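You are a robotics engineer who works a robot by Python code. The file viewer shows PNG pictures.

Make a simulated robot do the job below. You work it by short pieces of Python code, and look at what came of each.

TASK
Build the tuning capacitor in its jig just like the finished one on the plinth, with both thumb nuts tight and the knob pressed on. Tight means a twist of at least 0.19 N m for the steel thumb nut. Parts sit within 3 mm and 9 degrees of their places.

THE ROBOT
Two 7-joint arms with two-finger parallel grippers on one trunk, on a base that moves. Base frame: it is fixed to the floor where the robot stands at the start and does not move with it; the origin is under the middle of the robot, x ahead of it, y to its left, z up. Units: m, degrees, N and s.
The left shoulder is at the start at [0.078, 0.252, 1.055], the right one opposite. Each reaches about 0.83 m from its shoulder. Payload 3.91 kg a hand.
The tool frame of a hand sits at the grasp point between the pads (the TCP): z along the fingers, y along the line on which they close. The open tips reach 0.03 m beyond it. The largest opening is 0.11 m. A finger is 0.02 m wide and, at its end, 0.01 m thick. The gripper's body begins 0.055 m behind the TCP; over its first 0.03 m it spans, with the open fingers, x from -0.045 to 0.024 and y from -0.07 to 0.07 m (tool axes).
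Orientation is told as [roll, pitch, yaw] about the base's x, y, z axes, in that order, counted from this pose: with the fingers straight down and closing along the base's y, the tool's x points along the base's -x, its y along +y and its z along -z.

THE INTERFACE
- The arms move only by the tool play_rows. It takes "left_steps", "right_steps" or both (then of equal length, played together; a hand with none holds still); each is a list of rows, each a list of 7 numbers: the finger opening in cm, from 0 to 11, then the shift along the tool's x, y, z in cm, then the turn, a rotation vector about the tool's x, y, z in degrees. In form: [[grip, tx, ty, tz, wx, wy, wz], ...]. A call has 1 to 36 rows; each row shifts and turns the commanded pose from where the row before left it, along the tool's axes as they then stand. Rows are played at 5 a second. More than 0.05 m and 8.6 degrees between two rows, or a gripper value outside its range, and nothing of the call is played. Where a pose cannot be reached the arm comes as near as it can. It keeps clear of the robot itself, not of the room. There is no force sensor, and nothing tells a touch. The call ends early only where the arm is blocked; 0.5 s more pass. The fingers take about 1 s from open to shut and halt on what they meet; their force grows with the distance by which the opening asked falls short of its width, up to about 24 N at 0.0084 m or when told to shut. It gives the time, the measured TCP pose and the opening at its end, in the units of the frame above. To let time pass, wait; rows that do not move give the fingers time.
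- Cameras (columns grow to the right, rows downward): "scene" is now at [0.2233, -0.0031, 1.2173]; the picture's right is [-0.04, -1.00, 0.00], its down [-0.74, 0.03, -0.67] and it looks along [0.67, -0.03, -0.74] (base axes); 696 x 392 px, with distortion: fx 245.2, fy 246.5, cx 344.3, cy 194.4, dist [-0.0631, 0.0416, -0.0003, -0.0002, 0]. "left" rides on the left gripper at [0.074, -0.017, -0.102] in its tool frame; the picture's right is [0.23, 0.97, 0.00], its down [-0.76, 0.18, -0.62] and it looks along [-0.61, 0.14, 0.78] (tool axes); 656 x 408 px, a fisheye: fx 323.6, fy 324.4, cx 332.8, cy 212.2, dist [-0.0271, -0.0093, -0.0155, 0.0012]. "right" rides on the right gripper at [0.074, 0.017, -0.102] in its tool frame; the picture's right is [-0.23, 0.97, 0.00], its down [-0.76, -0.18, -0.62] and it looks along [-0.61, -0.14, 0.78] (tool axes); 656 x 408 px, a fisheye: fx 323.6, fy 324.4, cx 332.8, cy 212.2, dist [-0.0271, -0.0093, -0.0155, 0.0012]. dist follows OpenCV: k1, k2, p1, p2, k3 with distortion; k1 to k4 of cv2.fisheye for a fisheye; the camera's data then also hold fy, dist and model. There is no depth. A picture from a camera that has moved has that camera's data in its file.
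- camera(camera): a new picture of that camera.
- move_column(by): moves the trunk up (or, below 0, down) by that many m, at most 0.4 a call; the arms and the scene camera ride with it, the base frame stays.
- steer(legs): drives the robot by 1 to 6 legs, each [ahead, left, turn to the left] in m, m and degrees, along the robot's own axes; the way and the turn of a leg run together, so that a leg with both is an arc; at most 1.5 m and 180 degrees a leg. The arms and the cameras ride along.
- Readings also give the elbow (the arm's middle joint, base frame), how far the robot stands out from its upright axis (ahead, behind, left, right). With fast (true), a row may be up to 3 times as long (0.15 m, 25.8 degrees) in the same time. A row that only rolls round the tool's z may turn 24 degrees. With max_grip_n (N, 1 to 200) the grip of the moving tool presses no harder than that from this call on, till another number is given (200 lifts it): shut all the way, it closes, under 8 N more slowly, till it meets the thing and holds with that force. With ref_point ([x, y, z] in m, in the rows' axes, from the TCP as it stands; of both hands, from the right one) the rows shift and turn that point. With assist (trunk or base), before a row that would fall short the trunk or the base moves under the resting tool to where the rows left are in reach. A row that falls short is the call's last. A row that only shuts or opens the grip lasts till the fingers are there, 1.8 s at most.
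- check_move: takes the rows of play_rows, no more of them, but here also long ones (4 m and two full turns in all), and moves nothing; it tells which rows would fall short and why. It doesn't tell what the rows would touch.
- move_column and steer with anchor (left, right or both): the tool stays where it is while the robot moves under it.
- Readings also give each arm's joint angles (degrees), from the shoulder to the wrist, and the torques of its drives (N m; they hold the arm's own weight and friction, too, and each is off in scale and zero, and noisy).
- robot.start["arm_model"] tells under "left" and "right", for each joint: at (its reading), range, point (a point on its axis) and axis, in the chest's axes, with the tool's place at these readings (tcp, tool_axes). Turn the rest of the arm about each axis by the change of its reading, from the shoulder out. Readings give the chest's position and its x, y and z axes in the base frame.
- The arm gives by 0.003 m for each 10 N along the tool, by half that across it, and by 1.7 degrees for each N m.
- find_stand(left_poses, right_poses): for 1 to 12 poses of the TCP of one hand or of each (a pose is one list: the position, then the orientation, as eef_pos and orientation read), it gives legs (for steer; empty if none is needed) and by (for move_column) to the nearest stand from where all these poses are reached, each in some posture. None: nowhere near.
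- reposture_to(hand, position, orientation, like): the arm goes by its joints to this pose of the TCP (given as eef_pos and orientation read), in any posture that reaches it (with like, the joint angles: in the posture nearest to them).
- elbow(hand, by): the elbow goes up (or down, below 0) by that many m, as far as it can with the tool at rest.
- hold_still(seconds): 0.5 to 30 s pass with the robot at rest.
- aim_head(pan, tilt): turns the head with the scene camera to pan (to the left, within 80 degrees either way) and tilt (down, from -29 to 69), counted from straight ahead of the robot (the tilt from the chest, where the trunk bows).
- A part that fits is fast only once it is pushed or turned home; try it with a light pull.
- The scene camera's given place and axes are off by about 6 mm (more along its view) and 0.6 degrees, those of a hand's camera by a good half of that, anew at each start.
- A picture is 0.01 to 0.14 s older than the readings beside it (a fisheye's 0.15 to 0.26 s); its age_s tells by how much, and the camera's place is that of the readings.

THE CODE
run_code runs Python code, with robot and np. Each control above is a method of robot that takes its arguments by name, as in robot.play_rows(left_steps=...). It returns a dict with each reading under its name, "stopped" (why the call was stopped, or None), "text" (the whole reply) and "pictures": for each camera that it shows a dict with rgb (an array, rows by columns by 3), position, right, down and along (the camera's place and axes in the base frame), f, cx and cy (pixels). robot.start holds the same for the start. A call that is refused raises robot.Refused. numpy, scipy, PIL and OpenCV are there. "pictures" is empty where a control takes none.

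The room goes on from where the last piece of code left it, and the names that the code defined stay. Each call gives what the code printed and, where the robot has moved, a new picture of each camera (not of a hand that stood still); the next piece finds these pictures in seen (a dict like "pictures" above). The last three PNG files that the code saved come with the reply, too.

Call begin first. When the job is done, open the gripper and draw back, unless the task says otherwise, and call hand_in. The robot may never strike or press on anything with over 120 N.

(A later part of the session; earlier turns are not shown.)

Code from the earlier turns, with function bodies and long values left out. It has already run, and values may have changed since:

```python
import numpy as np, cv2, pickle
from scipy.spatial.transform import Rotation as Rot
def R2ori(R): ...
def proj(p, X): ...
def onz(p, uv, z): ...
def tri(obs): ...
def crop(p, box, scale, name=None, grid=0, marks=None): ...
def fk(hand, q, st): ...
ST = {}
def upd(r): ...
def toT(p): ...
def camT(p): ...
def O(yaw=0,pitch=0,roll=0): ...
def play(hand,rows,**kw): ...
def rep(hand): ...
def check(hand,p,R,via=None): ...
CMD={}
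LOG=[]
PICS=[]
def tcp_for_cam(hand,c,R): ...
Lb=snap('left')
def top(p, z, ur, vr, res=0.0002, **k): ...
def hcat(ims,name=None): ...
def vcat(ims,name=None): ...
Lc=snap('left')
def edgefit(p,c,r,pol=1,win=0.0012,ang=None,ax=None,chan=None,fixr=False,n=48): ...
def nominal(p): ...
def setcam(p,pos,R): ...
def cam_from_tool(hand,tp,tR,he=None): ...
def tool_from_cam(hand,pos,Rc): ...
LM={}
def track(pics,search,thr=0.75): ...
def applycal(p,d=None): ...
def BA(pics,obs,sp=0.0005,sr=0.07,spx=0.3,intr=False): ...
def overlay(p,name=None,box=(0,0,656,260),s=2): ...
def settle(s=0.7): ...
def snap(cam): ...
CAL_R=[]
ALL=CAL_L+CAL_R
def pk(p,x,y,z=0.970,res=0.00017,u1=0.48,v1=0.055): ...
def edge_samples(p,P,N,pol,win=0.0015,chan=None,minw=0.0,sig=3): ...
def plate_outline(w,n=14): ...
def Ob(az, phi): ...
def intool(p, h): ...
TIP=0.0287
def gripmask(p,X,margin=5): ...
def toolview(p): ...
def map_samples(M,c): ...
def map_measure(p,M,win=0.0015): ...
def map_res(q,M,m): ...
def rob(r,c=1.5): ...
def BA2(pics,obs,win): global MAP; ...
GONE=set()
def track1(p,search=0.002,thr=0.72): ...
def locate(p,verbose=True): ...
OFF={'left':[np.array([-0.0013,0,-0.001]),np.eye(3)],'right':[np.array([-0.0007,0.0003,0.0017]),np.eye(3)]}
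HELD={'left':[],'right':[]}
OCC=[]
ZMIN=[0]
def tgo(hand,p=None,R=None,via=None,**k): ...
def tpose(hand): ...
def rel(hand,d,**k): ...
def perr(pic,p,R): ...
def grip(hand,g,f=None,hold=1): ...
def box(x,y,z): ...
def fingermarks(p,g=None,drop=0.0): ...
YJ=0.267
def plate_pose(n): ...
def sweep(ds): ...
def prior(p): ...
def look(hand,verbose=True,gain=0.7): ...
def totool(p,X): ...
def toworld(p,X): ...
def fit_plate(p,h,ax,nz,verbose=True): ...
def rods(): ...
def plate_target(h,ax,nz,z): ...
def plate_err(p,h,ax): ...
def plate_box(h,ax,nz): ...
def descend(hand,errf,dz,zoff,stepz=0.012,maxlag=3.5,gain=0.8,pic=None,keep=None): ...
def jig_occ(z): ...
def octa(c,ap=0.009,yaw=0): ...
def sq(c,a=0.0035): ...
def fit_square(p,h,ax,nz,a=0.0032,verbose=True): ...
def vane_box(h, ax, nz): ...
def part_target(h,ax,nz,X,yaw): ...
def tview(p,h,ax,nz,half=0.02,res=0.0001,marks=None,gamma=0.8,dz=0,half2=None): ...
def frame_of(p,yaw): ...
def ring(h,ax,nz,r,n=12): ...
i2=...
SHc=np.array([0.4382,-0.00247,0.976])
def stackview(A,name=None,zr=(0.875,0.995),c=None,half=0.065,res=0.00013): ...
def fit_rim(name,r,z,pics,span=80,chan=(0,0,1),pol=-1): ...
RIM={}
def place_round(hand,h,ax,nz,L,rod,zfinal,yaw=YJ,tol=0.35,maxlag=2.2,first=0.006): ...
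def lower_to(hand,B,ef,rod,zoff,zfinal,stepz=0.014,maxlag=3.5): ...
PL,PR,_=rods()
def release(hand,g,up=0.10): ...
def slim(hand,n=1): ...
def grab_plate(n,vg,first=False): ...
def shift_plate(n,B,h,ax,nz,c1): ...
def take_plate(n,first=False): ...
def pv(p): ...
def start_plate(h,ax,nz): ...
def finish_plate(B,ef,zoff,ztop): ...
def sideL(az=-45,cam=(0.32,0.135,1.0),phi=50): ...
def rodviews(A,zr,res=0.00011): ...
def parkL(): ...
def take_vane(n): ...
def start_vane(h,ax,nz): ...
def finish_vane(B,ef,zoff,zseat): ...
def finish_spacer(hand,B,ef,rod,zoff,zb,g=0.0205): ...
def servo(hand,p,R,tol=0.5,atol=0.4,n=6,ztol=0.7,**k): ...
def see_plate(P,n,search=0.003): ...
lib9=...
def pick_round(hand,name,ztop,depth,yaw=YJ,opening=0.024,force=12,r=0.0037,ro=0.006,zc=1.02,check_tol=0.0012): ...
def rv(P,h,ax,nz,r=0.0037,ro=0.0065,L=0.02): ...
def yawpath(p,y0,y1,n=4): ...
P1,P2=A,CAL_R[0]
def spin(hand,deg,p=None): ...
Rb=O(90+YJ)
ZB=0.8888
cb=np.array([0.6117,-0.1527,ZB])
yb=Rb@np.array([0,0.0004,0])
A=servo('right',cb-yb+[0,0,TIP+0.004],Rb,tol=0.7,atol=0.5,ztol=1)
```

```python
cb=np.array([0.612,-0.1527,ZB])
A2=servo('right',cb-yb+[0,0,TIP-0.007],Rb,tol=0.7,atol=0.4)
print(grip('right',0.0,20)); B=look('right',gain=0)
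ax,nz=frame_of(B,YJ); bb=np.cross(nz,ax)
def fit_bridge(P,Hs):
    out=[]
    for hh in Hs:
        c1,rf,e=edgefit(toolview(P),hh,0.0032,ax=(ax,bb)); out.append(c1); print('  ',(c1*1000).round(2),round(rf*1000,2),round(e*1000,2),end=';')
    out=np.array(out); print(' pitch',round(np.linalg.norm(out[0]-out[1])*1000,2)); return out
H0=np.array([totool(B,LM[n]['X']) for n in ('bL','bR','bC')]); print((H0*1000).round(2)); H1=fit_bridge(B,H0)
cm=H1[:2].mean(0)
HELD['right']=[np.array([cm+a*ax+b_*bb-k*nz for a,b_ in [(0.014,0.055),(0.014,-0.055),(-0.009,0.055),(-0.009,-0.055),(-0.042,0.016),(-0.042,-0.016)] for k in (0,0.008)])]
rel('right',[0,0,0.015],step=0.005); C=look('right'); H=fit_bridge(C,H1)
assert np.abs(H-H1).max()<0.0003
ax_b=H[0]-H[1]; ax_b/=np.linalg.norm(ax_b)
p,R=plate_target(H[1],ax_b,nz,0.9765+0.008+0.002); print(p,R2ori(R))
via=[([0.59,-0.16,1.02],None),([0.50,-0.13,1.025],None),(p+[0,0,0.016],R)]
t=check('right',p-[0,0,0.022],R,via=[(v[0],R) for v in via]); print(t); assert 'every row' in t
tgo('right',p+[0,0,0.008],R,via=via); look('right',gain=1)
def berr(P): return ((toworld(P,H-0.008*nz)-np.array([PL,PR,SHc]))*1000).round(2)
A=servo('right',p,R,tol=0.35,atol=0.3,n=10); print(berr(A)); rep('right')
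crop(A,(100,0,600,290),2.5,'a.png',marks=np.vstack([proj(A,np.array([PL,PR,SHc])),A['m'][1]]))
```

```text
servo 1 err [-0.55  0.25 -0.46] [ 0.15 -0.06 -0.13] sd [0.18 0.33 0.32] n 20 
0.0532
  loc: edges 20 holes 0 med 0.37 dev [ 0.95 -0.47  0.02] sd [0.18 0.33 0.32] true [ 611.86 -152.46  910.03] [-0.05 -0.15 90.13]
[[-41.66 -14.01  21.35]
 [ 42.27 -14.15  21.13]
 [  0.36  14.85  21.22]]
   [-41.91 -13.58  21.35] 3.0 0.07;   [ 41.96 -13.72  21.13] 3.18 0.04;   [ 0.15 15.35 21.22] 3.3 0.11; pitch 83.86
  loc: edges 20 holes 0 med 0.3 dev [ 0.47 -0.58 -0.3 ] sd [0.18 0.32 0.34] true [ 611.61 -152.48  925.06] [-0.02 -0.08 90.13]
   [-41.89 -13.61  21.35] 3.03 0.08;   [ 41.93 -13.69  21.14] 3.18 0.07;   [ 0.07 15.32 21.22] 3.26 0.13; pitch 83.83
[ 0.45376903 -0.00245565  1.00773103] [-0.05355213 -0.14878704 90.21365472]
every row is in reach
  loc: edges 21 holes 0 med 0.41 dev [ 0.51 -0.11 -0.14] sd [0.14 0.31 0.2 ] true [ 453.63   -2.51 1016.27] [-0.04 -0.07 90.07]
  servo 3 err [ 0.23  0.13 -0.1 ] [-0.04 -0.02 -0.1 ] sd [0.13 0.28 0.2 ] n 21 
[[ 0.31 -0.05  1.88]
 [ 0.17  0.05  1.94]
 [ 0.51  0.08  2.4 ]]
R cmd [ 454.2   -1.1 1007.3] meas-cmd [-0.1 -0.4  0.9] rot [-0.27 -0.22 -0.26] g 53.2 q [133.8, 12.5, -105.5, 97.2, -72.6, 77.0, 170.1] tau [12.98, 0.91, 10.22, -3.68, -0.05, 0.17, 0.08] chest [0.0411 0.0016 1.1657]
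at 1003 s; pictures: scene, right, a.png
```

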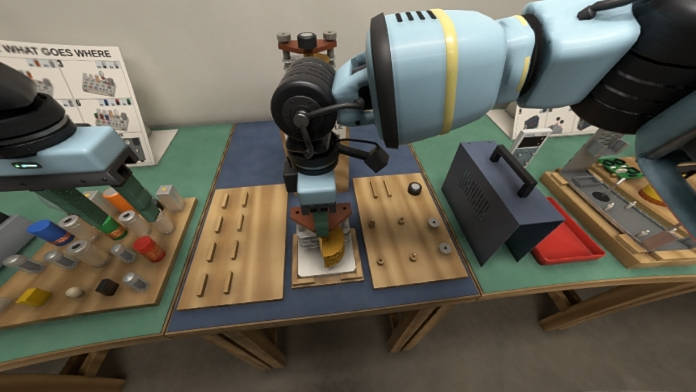

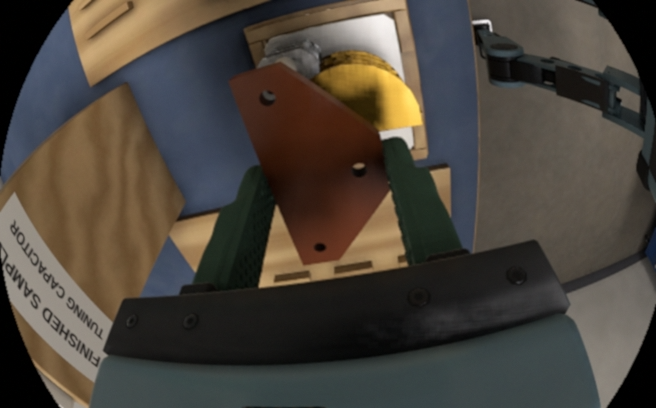

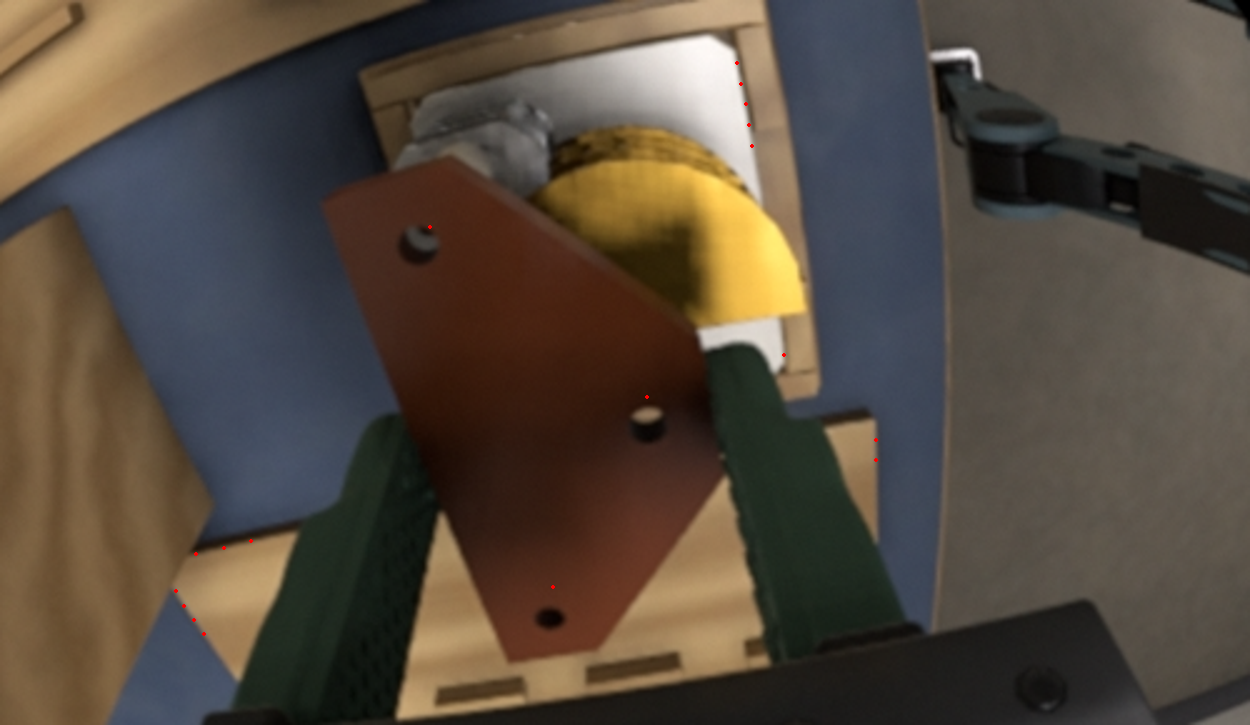

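```python
lib9=lib9.replace("(K==0)&(N[:,0]<-0.9)&((P[:,1]>0.022)|(P[:,1]<-0.029))&","(K==0)&(((N[:,0]<-0.9)&((P[:,1]>0.022)|(P[:,1]<-0.029)))|(np.abs(N[:,1])>0.9))&")
open('lib9.py','w').write(lib9); exec(lib9)
locate(A); print(berr(A))
A=servo('right',p,R,tol=0.35,atol=0.3,n=10); print(berr(A))
zoff=(OFF['right'][0][2]+A['tp'][2]-A['cp'][2])/2; ef=lambda P:berr(P)[:2].mean(0); print(zoff,A['tau'])
B=descend('right',ef,0.0055,zoff,pic=A,gain=0.4)[-1]; print(berr(B)); fit_bridge(B,H)
def bv(P): return tview(P,cm+0*ax-0.014*ax,ax,nz,0.06,0.0002,marks=np.vstack([ring(x,ax,nz,0.0033,8) for x in H]),half2=0.032)
hcat([bv(A),bv(B)],'a.png')
```

```text
loc: edges 30 holes 0 med 0.51 dev [0.19 0.22 0.49] sd [0.13 0.11 0.2 ] true [ 453.98   -1.67 1007.73] [-0.07 -0.11 90.1 ]
[[0.31 0.6  1.98]
 [0.15 0.7  2.03]
 [0.49 0.74 2.5 ]]
  servo 9 err [ 0.32  0.24 -0.28] [-0.3   0.03  0.02] sd [0.13 0.11 0.19] n 30 NOT IN TOL
[[ 0.29 -0.05  1.49]
 [ 0.32  0.06  1.92]
 [ 0.57  0.02  2.23]]
-0.0001581975052861173 [12.96, 1.01, 10.15, -3.84, -0.06, 0.18, 0.09]
  z 1001.9 err [-0.12 -0.06] lag -0.0 cmd [454.4  -1.9] tau [13.03, 1.26, 10.19, -3.59, -0.05, 0.19, 0.09]
[[-0.15 -0.11 -4.01]
 [-0.1  -0.   -3.59]
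 [ 0.14 -0.04 -3.26]]
   [-41.94 -13.58  21.35] 2.99 0.13;   [ 41.97 -13.68  21.13] 3.22 0.08;   [-0.97 15.14 21.22] 2.48 0.19; pitch 83.91
at 1016 s; pictures: scene, right, a.png
```

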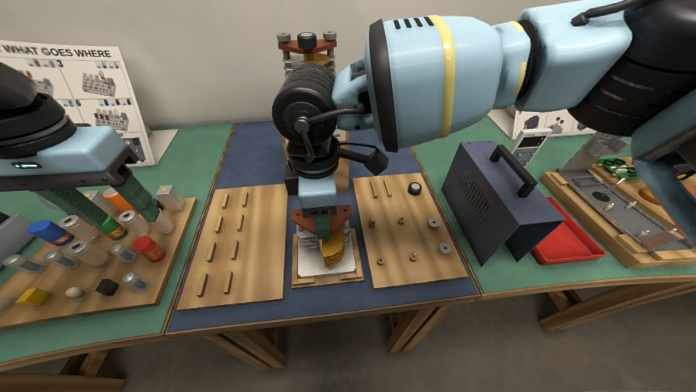

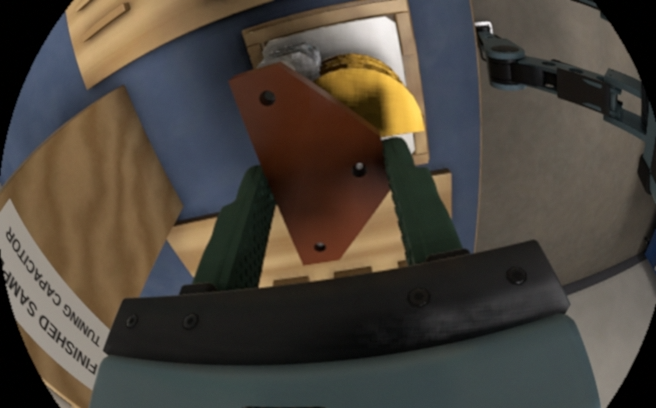

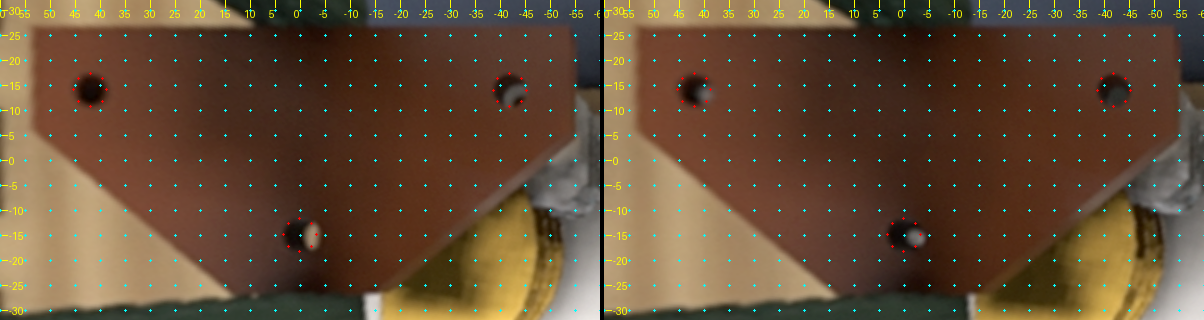

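```python
out=descend('right',ef,0.0160,zoff,stepz=0.0055,pic=B,gain=0.6,maxlag=2.5); B=out[-1]; print(berr(B)+[0,0,976.5])
i1=bv(B)
assert berr(B)[:2,2].mean()+976.5<959.5
print(grip('right',0.062,hold=2)); HELD['right']=[]; C=look('right',gain=0); i2=bv(C)
rel('right',[0,0,0.05],step=0.015)
OCC.append(np.array([[u,v,z] for u,v in [(0.482,0.053),(0.482,-0.058),(0.459,0.053),(0.459,-0.058),(0.425,0.013),(0.425,-0.018)] for z in (0.957,0.9656)])); ZMIN[0]=0.969
tgo('right',[0.47,-0.15,1.05],Rb); spin('right',180)
hcat([i1,i2],'a.png'); settle(); rep('right')
```

```text
z 996.7 err [-0.04 -0.18] lag 0.1 cmd [454.5  -1.8] tau [13.24, 1.2, 10.07, -3.6, -0.05, 0.18, 0.1]
  z 991.4 err [0.31 0.66] lag 0.1 cmd [454.5  -1.7] tau [12.94, 1.32, 10.32, -3.51, -0.02, 0.16, 0.09]
  z 990.2 err [0.38 0.68] lag 4.2 cmd [454.3  -2.1] tau [10.45, 0.83, 6.56, -2.47, 0.05, 0.29, 0.11]
  STOP: lag
[[  0.36   0.63 960.98]
 [  0.41   0.73 961.1 ]
 [  0.66   0.69 961.37]]
Traceback (most recent call last):
  File "code84", line 4, in <module>
    assert berr(B)[:2,2].mean()+976.5<959.5
           ^^^^^^^^^^^^^^^^^^^^^^^^^^^^^^^^
AssertionError
at 1021 s; pictures: scene, right
```

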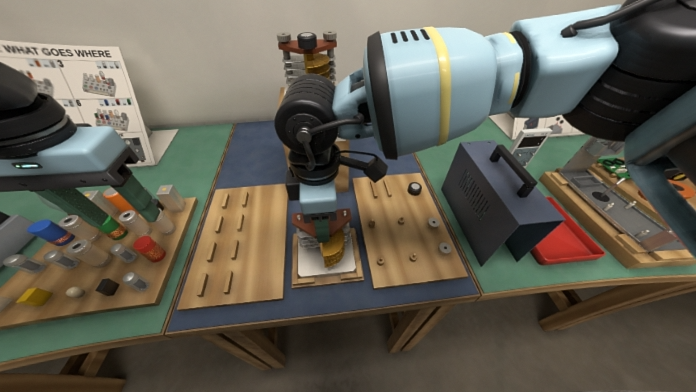

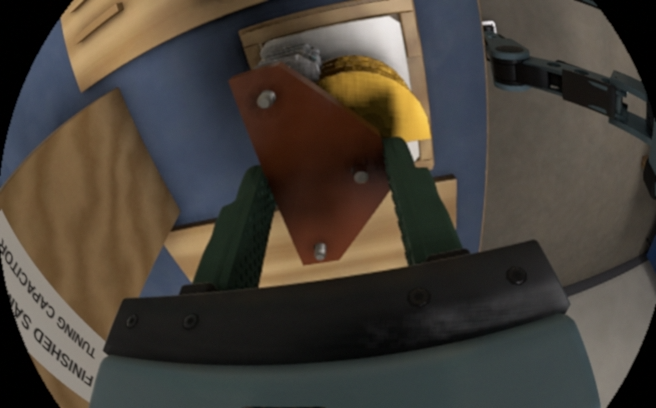

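```python
rel('right',[0,0,0.004],step=0.002); B=look('right',gain=0); print(berr(B)+[0,0,976.5],B['tau'])
A=sideL(az=-52,cam=(0.325,0.20,0.985),phi=57); rep('left')
rodviews(A,(0.885,0.99),res=0.00012).save('a.png')
```

```text
loc: edges 28 holes 0 med 0.5 dev [0.03 0.4  0.01] sd [0.12 0.1  0.19] true [453.45  -2.72 990.07] [-0.18 -0.03 90.21]
[[ -0.25  -0.46 960.78]
 [ -0.26  -0.36 960.96]
 [  0.01  -0.38 961.3 ]] [13.0, 1.04, 10.09, -3.39, -0.04, 0.19, 0.09]
  loc: edges 11 holes 0 med 1.4 dev [-0.38 -0.21  0.  ] sd [0.27 0.36 0.48] true [416.35 110.42 991.43] [  0.09 -56.7  -52.38]
L cmd [416.8 111.8 991. ] meas-cmd [-1.1 -1.6  0.1] rot [ 0.24  0.15 -0.19] g 109.8 q [101.2, 62.0, -89.9, 141.5, -139.9, 40.1, -134.5] tau [11.86, 1.69, 6.24, 1.31, -0.5, -0.63, 0.01] chest [0.0402 0.0006 1.1669]
at 1026 s; pictures: scene, left, a.png
```

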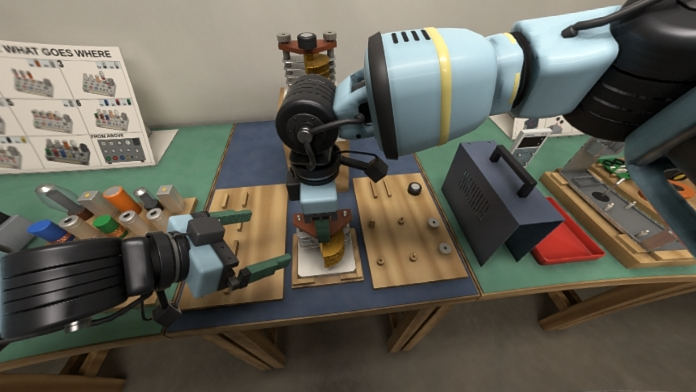

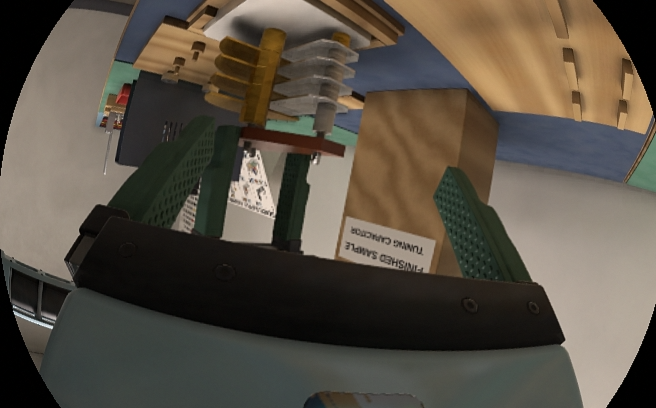

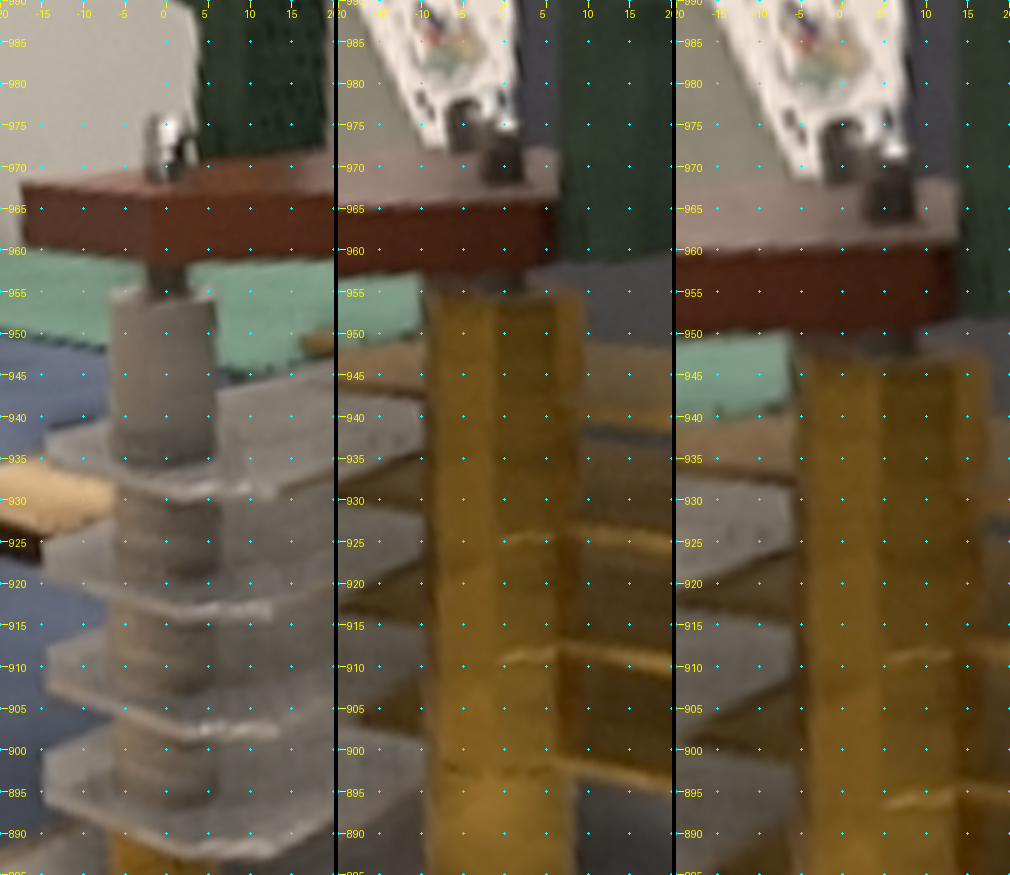

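```python
B=look('right',gain=0); print(berr(B)+[0,0,976.5])
out=descend('right',ef,0.004,zoff,stepz=0.002,pic=B,gain=0.3,maxlag=2.0); B=out[-1]; print(berr(B)+[0,0,976.5])
print(grip('right',0.062,hold=2)); HELD['right']=[]
rel('right',[0,0,0.05],step=0.015)
OCC.append(np.array([[u,v,z] for u,v in [(0.482,0.053),(0.482,-0.058),(0.459,0.053),(0.459,-0.058),(0.425,0.013),(0.425,-0.018)] for z in (0.956,0.965)])); ZMIN[0]=0.969
tgo('right',[0.47,-0.15,1.05],Rb); spin('right',180)
A=sideL(az=-38,cam=(0.30,0.125,0.985),phi=57); rep('left')
rodviews(A,(0.92,0.99),res=0.00012).save('a.png')
```

```text
loc: edges 28 holes 0 med 0.23 dev [ 0.01  0.43 -0.03] sd [0.12 0.1  0.18] true [453.39  -2.64 989.89] [-0.18  0.01 90.22]
[[ -0.32  -0.4  960.57]
 [ -0.32  -0.3  960.8 ]
 [ -0.05  -0.32 961.12]]
  z 988.3 err [-0.18 -0.46] lag 0.3 cmd [454.4  -2. ] tau [13.0, 1.09, 10.26, -3.4, -0.04, 0.21, 0.1]
  z 986.8 err [-0.16 -0.3 ] lag 0.8 cmd [454.5  -1.9] tau [12.97, 0.94, 10.05, -3.34, -0.03, 0.16, 0.12]
[[ -0.16  -0.36 957.53]
 [ -0.16  -0.25 957.67]
 [  0.11  -0.27 958.05]]
0.0622
Traceback (most recent call last):
  File "code86", line 8, in <module>
    A=sideL(az=-38,cam=(0.30,0.125,0.985),phi=57); rep('left')
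  File "code57", line 10, in sideL
    assert 'every row' in t, t
           ^^^^^^^^^^^^^^^^
AssertionError: left hand would fall short: row 11 (row 11: joint 4 at its end (1 is at the shoulder); short by 0.009 m and 7.0 degrees; the last pose is in reach with the trunk moved by 0.05 m; with assist the robot looks for a place from which the rows are in reach)
at 1035 s; pictures: scene, right
```

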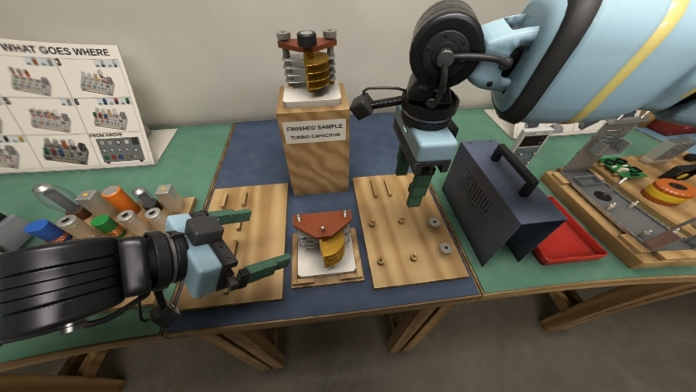

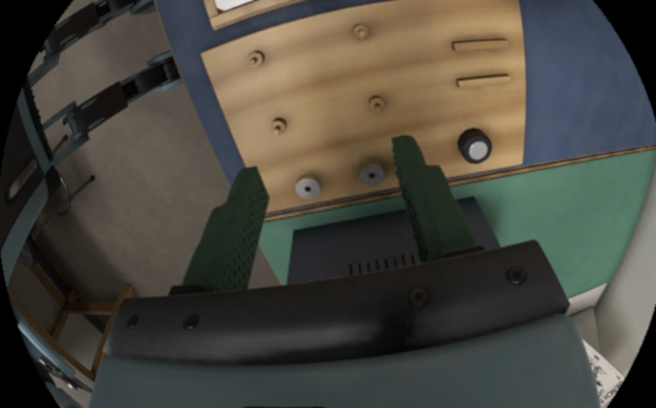

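```python
def obs(hand='left'):
    o=[OFF[hand][0].copy(),OFF[hand][1].copy()]; P=look(hand,False); OFF[hand]=o; return P
def lookfrom(az,cam,phi,via=None):
    R=Ob(az,phi); p=tcp_for_cam('left',cam,R); t=check('left',p,R,via=via)
    if 'every row' not in t: print(t); return None
    tgo('left',p,R,grip=0.11,via=via); return obs()
A=lookfrom(-66,(0.375,0.235,0.985),58); rep('left')
i1=rodviews(A,(0.925,0.99),res=0.00012)
i2=hcat([stackview(A,c=LM[n]['X'],half=0.025,zr=(0.86,0.90),res=0.00015) for n in ('n1',)]+[stackview(Lc,c=(0.705,0.0405),half=0.02,zr=(1.17,1.21),res=0.00012),stackview(Lb,c=(0.705,0.0405),half=0.02,zr=(1.17,1.21),res=0.00012)])
vcat([i1,i2],'a.png')
```

```text
L cmd [442.6 127.6 993.2] meas-cmd [-0.7 -0.9 -0.1] rot [-0.15  0.02 -0.06] g 109.8 q [131.0, 60.0, -124.2, 129.3, -101.5, 11.8, -173.6] tau [12.63, -1.11, 6.8, 0.12, -0.17, -0.92, 0.01] chest [0.0391 0.0014 1.1726]
at 1037 s; pictures: scene, left, a.png
```

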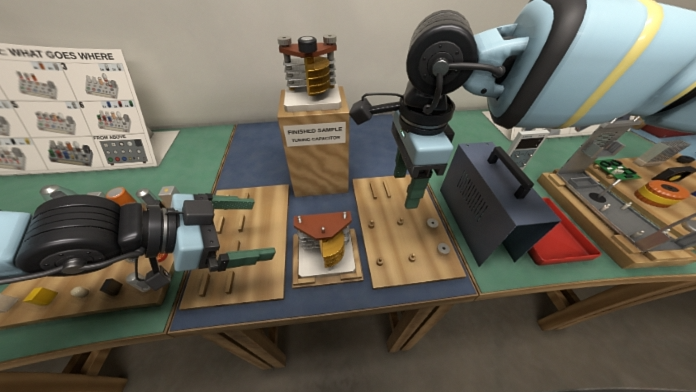

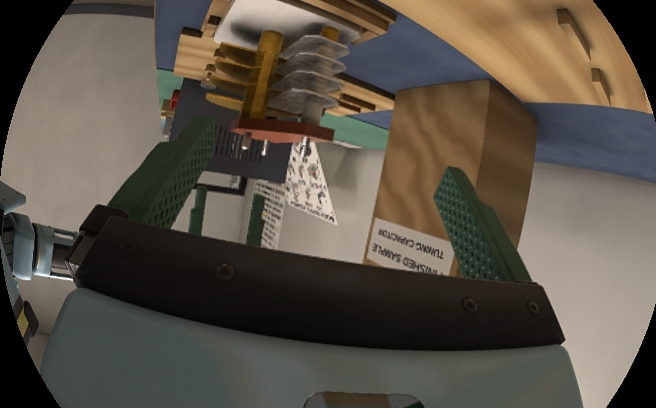

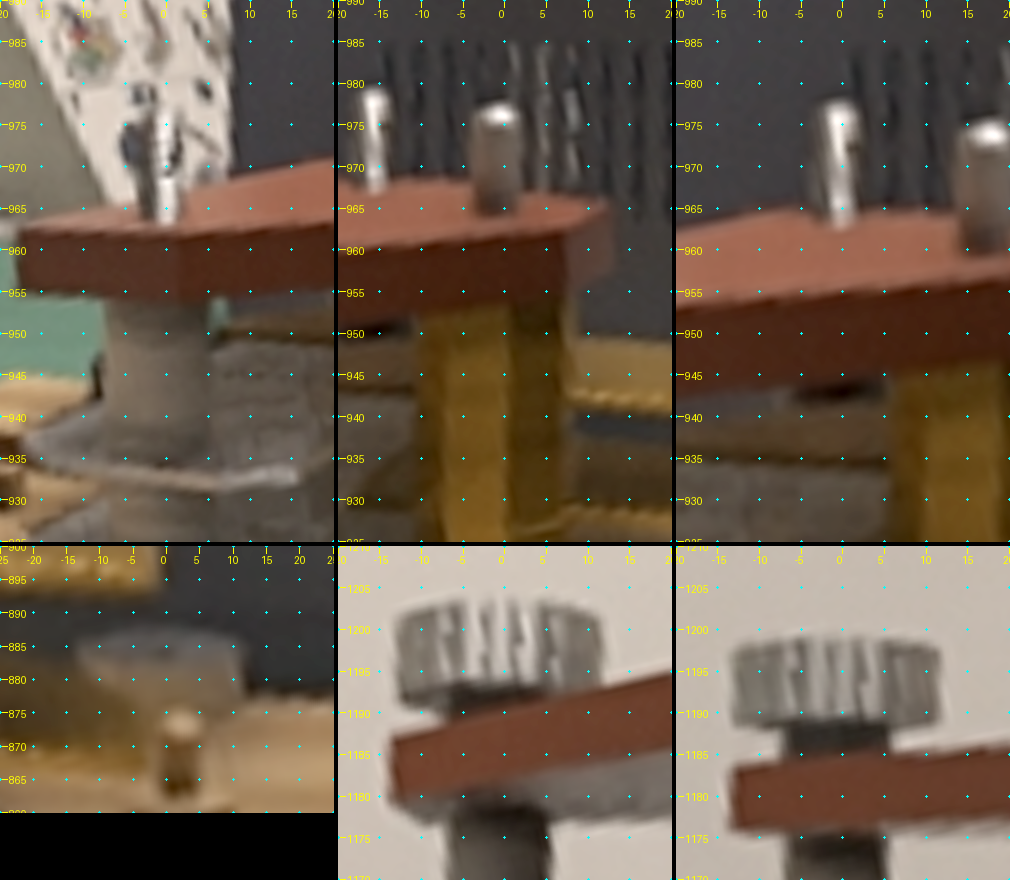

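```python
def armclear(hand='right'):
    p_,R_,pts=fk(hand,ST[hand+'_joint angles'],ST); e,w=toT(pts[3]),toT(pts[5])
    X=w+np.linspace(0,1,30)[:,None]*(e-w)
    def dist(lo,hi): return np.linalg.norm(np.maximum(np.maximum(np.array(lo)-X,X-np.array(hi)),0),axis=1).min()
    print('  elbow',e.round(3),'wrist',w.round(3),'axis to case',round(dist([0.383,-0.45,0.85],[0.608,-0.315,1.012]),3),'to handle',round(dist([0.425,-0.40,1.0],[0.57,-0.345,1.052]),3))
Rn=O(-90); c=LM['n1']['X'].copy()
tgo('right',[c[0],c[1]+0.02,1.0],Rn,grip=0.038); A=look('right',gain=1); armclear(); rep('right')
r=upd(robot.elbow(hand='right',by=0.06)); print([l for l in r['text'].split('\n') if l.split(':')[0] not in robot.start]); A=look('right',gain=1); armclear(); rep('right')
for n in ('n1','n2'): RIM[n]=fit_rim(n,0.0128,0.8848,ALL)
```

```text
loc: edges 42 holes 3 med 0.5 dev [-0.96 -0.42  0.44] sd [0.1  0.12 0.14] true [ 422.68 -228.06 1000.5 ] [  0.36   0.12 -89.89]
  elbow [ 0.279 -0.501  1.191] wrist [ 0.423 -0.228  1.192] axis to case 0.18 to handle 0.151
R cmd [ 424.2 -227.2 1000.2] meas-cmd [-0.9 -1.1 -0.6] rot [ 0.09 -0.5   0.17] g 38.1 q [126.4, 53.7, -95.4, 121.7, -83.0, 89.3, -22.4] tau [10.22, -1.02, 9.86, -2.22, -0.05, 0.13, 0.09] chest [0.0422 0.0014 1.1605]
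[]
  loc: edges 42 holes 2 med 0.51 dev [-0.84 -0.33  0.44] sd [0.11 0.13 0.16] true [ 422.83 -227.86 1000.51] [  0.35   0.05 -89.89]
  elbow [ 0.271 -0.491  1.248] wrist [ 0.423 -0.228  1.191] axis to case 0.193 to handle 0.166
R cmd [ 424.2 -227.2 1000.2] meas-cmd [-0.8 -1.  -0.6] rot [-0.01 -0.5   0.17] g 38.1 q [144.4, 50.6, -116.4, 121.7, -76.7, 77.8, -24.5] tau [9.96, -1.83, 9.52, -3.0, -0.08, 0.14, 0.09] chest [0.0425 0.0011 1.1568]
n1 [ 423.3  -247.79  884.85   12.48] was [ 423.37 -247.84  884.89] 107 0.21
n2 [ 488.98 -247.18  883.94   12.72] was [ 488.96 -247.27  884.61] 55 0.24
at 1041 s; pictures: scene, right
```

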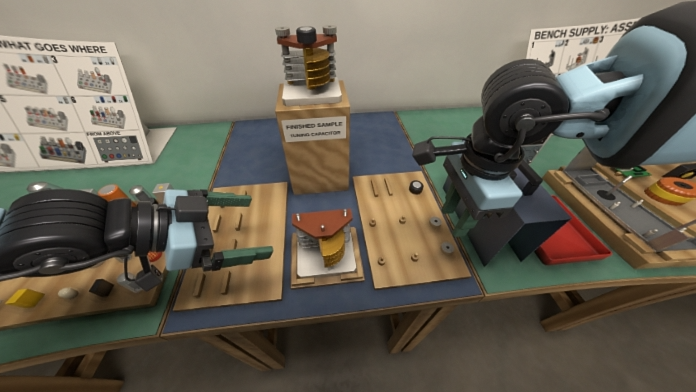

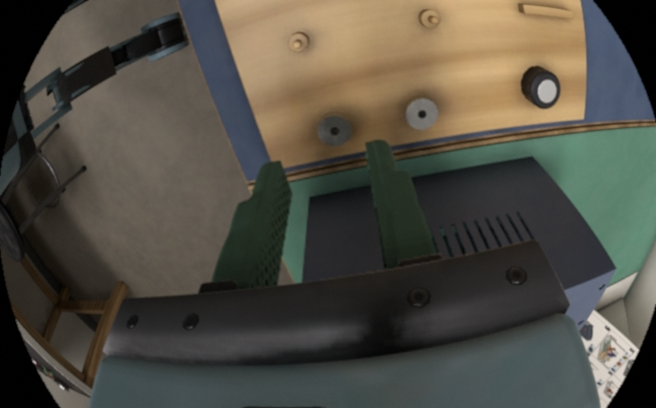

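```python
h0,h1,ax,nz,im2=pick_round('right','n1',0.8848,0.0085,yaw=-90,ro=0.0126,r=0.0028,opening=0.036,force=14,zc=1.0); armclear(); rep('right')
C=PICS[-1]
for ang in [(-60,60),(120,240)]:
    print(ang,[ (np.round(x*1000,2)) for x in edgefit(toolview(C),h0,0.0126,pol=0,ang=ang,ax=(ax,np.cross(nz,ax)),fixr=True,n=20)])
im2.save('a.png')
```

```text
servo 0 err [-0.49 -0.05  0.01] [ 0.09  0.25 -0.27] sd [0.07 0.13 0.12] n 26 
  seen at [-0.12 -0.14  0.  ] 3.19 0.08
  servo 2 err [ 0.04 -0.74  0.53] [ 0.08 -0.26 -0.25] sd [0.07 0.13 0.11] n 23 
  grip 0.0232
  map [ 0.71  0.26 20.73] fit [ 0.6   0.33 20.73] 3.29 0.09 grip 0.0362
  map [ 0.73  0.23 20.63] fit [ 0.66  0.32 20.63] 3.23 0.08 grip 0.0232
  map [ 0.73  0.23 20.63] fit [ 0.64  0.15 20.63] 1.83 0.23 grip 0.0232
  elbow [ 0.274 -0.5    1.213] wrist [ 0.422 -0.25   1.111] axis to case 0.116 to handle 0.097
R cmd [ 424.8 -246.7  919.4] meas-cmd [-0.4 -1.9  1.2] rot [ 0.14 -0.57 -0.13] g 23.2 q [132.9, 52.7, -121.0, 121.1, -89.0, 70.4, -24.3] tau [10.21, -1.67, 9.58, -1.25, -0.05, 0.11, 0.09] chest [0.0394 0.0006 1.1666]
(-60, 60) [array([ 0.59,  0.76, 20.63]), np.float64(12.6), np.float64(0.65)]
(120, 240) [array([ 0.16,  0.17, 20.63]), np.float64(12.6), np.float64(0.15)]
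at 1052 s; pictures: scene, right, a.png
```

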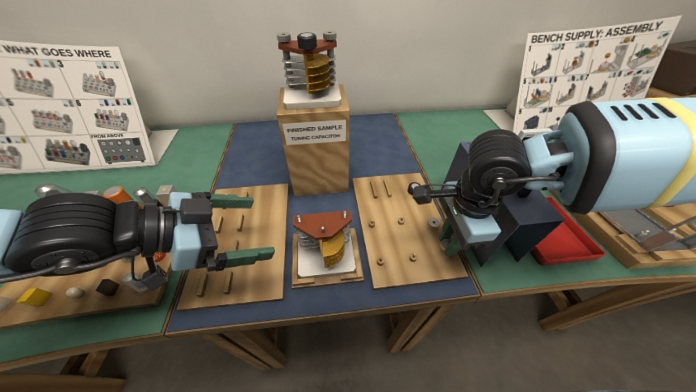

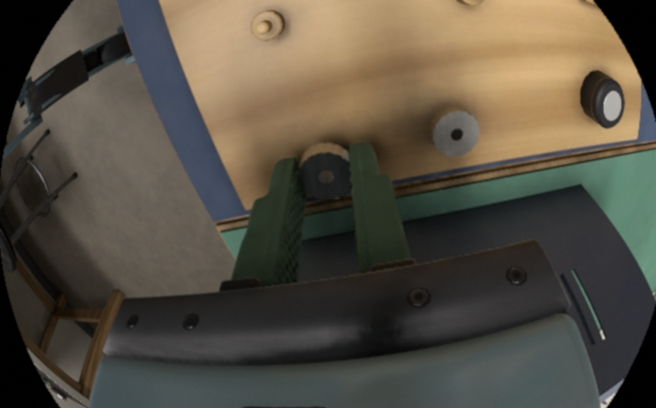

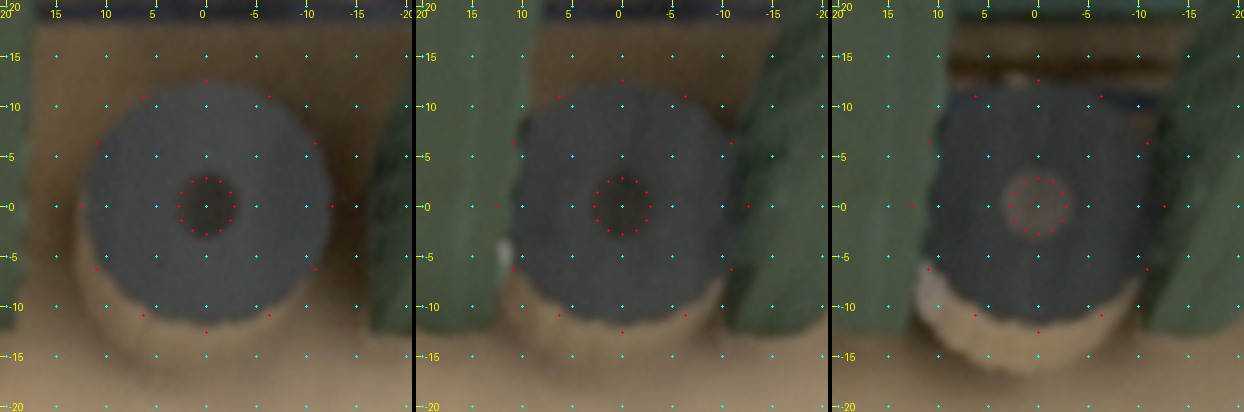

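```python
h=np.array([0.0006,0.00035,0.02063]); LN=0.0147
A=lookfrom(-58,(0.35,0.245,0.985),57); rep('left')
tgo('right',[0.45,-0.13,1.04],None,via=[([0.423,-0.24,1.0],None)])
spin('right',148)
p,R=part_target(h,ax,nz,PL+[0,0,LN+0.002],58)
t=check('right',p-[0,0,0.016],R,via=[(p+[0,0,0.01],R)]); print(t)
tgo('right',p+[0,0,0.008],R,via=[(p+[0,0,0.02],R)]); look('right',gain=1)
A=servo('right',p,R,tol=0.35,atol=0.4,n=10); rep('right')
ef=lambda P:(toworld(P,h-LN*nz)-PL)*1000
print(ef(A)); Lo=obs()
hcat([stackview(Lo,c=PL,half=0.025,zr=(0.95,1.005),res=0.00011),tview(A,h,ax,nz,0.02,0.0001,marks=np.vstack([ring(h,ax,nz,0.0032),ring(h,ax,nz,0.0122)]),gamma=0.7,half2=0.025)],'a.png')
```

```text
L cmd [432.1 147.8 991. ] meas-cmd [-1.1 -2.3  0. ] rot [-0.12 -0.04 -0.08] g 109.8 q [125.2, 66.9, -115.8, 135.8, -124.4, 21.2, -150.0] tau [12.15, -1.41, 6.44, 0.55, -0.25, -0.83, -0.01] chest [0.0394 0.0006 1.1666]
every row is in reach
  loc: edges 61 holes 0 med 0.67 dev [ 0.7  -0.46  0.16] sd [0.13 0.12 0.15] true [ 468.5    40.94 1020.8 ] [ 0.37  0.48 57.45]
  servo 0 err [0.2  0.22 0.14] [-0.33  0.31  0.21] sd [0.12 0.12 0.16] n 57 
R cmd [ 469.1   40.8 1013.7] meas-cmd [-2.4 -0.2 -0.7] rot [-0.33 -0.08  0.02] g 23.2 q [125.7, 6.0, -96.9, 86.7, -77.8, 85.4, -158.4] tau [13.26, 1.25, 10.42, -2.62, -0.03, 0.19, 0.09] chest [0.0397 0.0015 1.1708]
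[0.01170295 0.01380027 2.151287  ]
at 1061 s; pictures: scene, right, left, a.png
```

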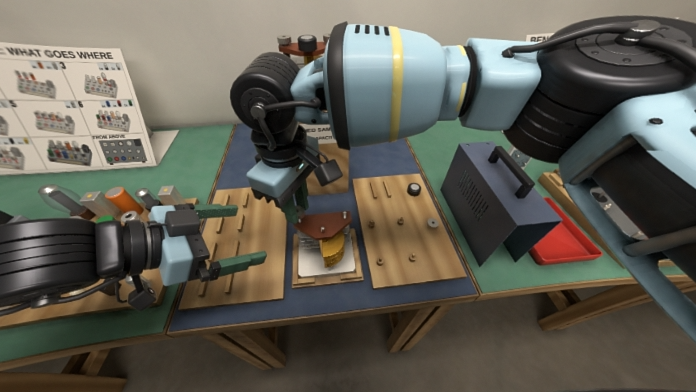

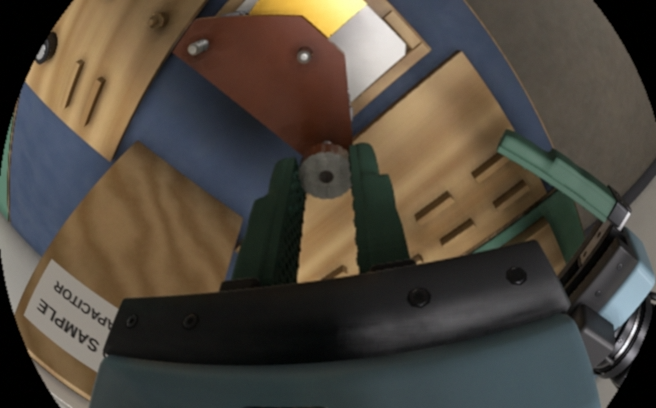

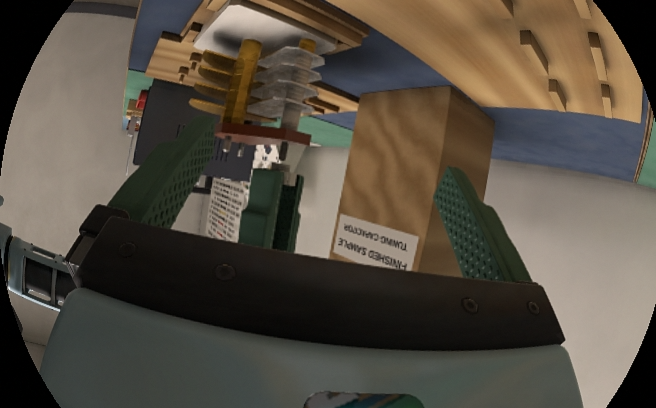

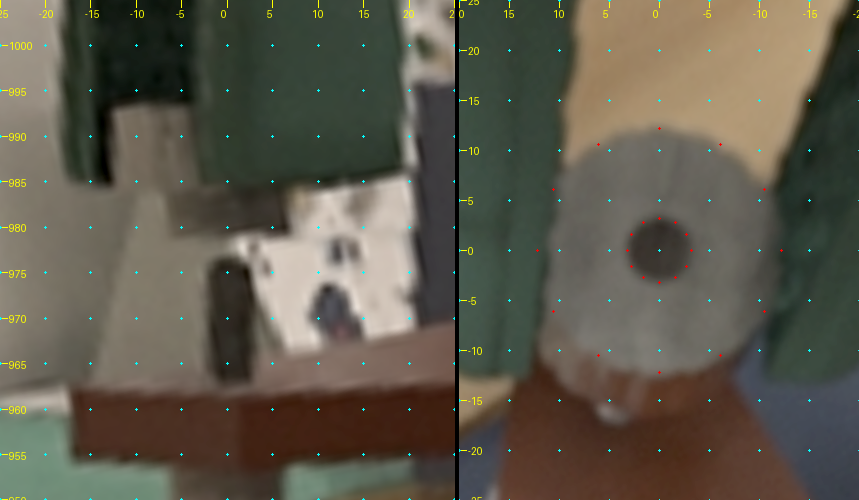

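```python
zoff=(OFF['right'][0][2]+A['tp'][2]-A['cp'][2])/2; print(zoff)
def nutside(rod,**k):
    Lo=obs(); return stackview(Lo,c=rod,half=0.02,zr=(0.955,1.0),res=0.00014)
ims=[]; B=A
for i in range(4):
    B=descend('right',ef,0.0015,zoff,pic=B,gain=0.3,maxlag=9)[-1]; print('   bottom',round(ef(B)[2]+976.5,2)); ims.append(nutside(PL))
    if B['tp'][2]-B['cp'][2]-zoff>0.0013: break
hcat(ims,'a.png')
```

```text
0.0002719708728777803
  z 1012.9 err [-0.   -0.14] lag 0.4 cmd [469.1  40.8] tau [13.27, 0.97, 10.43, -2.81, -0.02, 0.17, 0.09]
   bottom 977.57
  z 1011.6 err [-0.14  0.02] lag 0.7 cmd [469.1  40.9] tau [13.54, 1.04, 10.51, -2.66, -0.02, 0.18, 0.09]
   bottom 976.33
  z 1009.6 err [ 0.37 -0.09] lag 0.2 cmd [469.2  40.9] tau [13.57, 1.41, 10.27, -3.2, -0.33, 0.16, 0.12]
   bottom 974.28
  z 1008.6 err [ 0.43 -0.18] lag 0.7 cmd [469.1  40.9] tau [13.53, 1.06, 10.32, -2.75, -0.07, 0.18, 0.1]
   bottom 973.28
at 1065 s; pictures: scene, right, a.png
```

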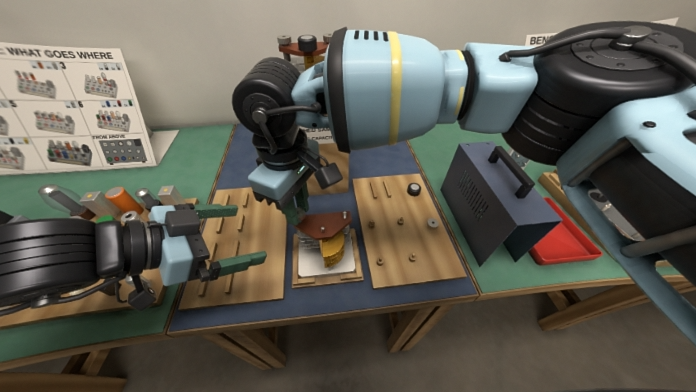

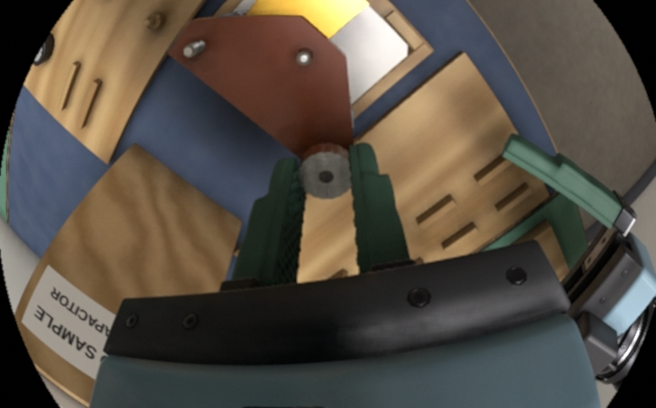

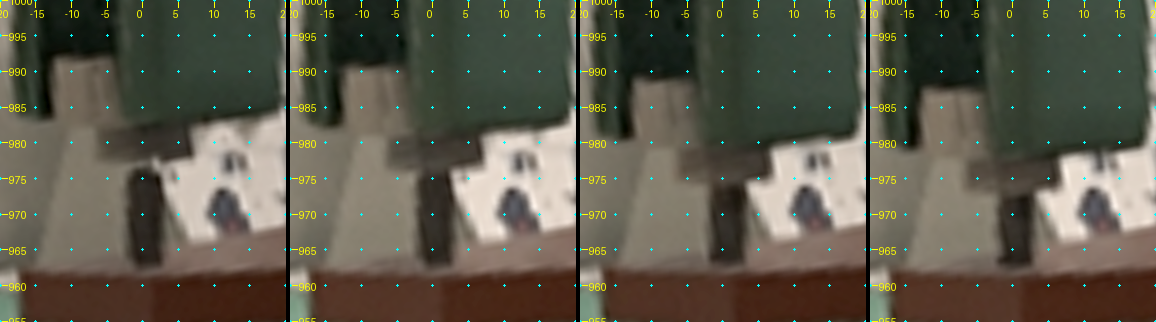

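```python
zoff=0.0007; ims=[]
for i in range(5):
    B=descend('right',ef,0.0012,zoff,pic=B,gain=0.4,maxlag=9)[-1]; print('   bottom',round(ef(B)[2]+976.5,2)); ims.append(nutside(PL))
    if B['tp'][2]-B['cp'][2]-zoff>0.0011: break
hcat(ims,'a.png')
```

```text
z 1007.1 err [-0.47 -0.21] lag -0.0 cmd [468.9  41. ] tau [13.34, 1.21, 10.59, -2.56, -0.03, 0.18, 0.08]
   bottom 971.82
  z 1005.9 err [ 0.39 -0.08] lag -0.0 cmd [469.1  41. ] tau [13.47, 0.78, 10.58, -2.58, -0.05, 0.16, 0.1]
   bottom 970.63
  z 1004.9 err [ 0.63 -0.15] lag 0.1 cmd [468.9  41.1] tau [13.44, 1.08, 10.43, -2.6, -0.05, 0.19, 0.11]
   bottom 969.6
  z 1003.6 err [ 0.44 -0.17] lag 0.1 cmd [468.7  41.1] tau [13.43, 0.81, 10.43, -2.65, -0.08, 0.18, 0.08]
   bottom 968.33
  z 1002.7 err [ 0.36 -0.12] lag 0.4 cmd [468.5  41.2] tau [13.49, 0.91, 10.62, -2.68, -0.03, 0.19, 0.1]
   bottom 967.42
at 1072 s; pictures: scene, right, a.png
```

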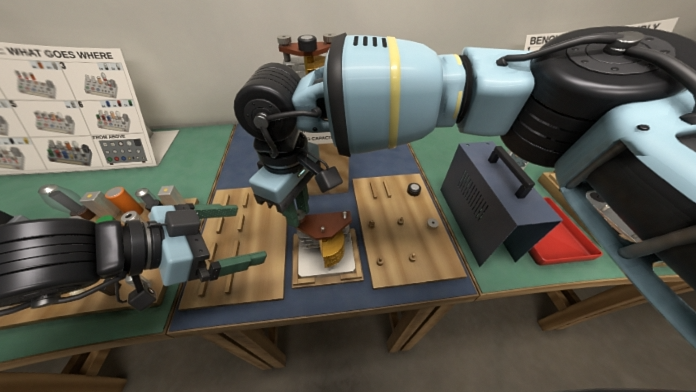

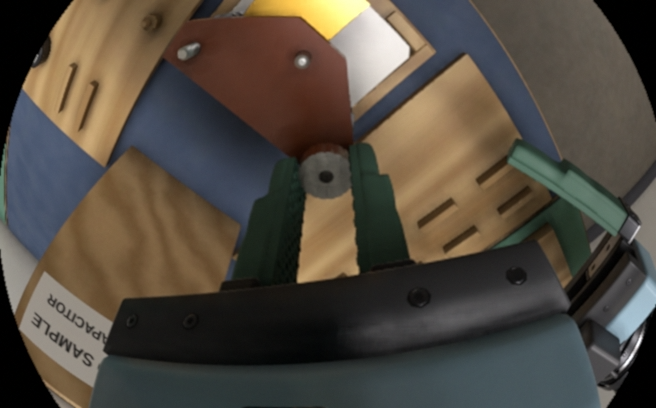

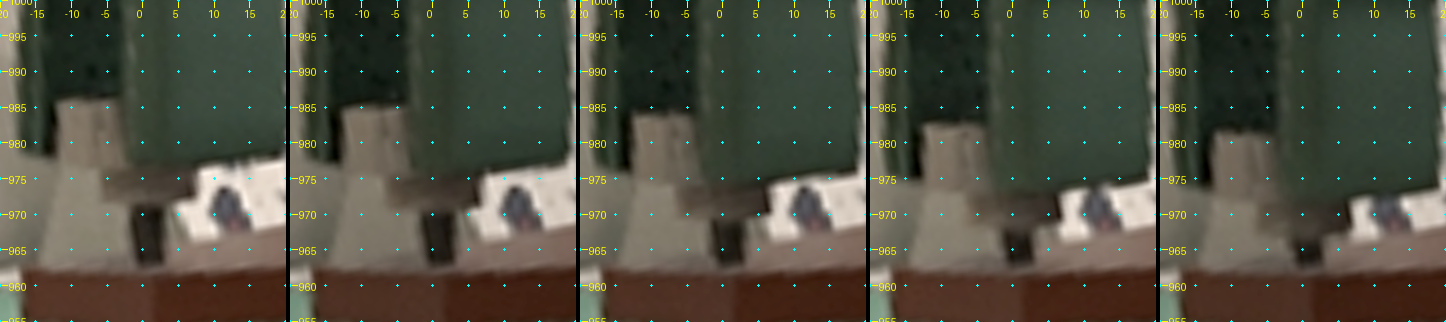

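```python
ims=[]
for i in range(5):
    B=descend('right',ef,0.001,zoff,pic=B,gain=0.4,maxlag=9)[-1]; print('   bottom',round(ef(B)[2]+976.5,2)); ims.append(nutside(PL))
    if B['tp'][2]-B['cp'][2]-zoff>0.0013: break
hcat(ims,'a.png')
```

```text
z 1001.8 err [ 0.03 -0.02] lag 0.5 cmd [468.3  41.3] tau [13.26, 1.28, 9.98, -2.81, -0.13, 0.22, 0.12]
   bottom 966.52
  z 1001.9 err [ 0.06 -0.02] lag 1.5 cmd [468.3  41.3] tau [12.57, 0.73, 9.32, -2.39, -0.04, 0.17, 0.09]
   bottom 966.54
at 1074 s; pictures: scene, a.png
```

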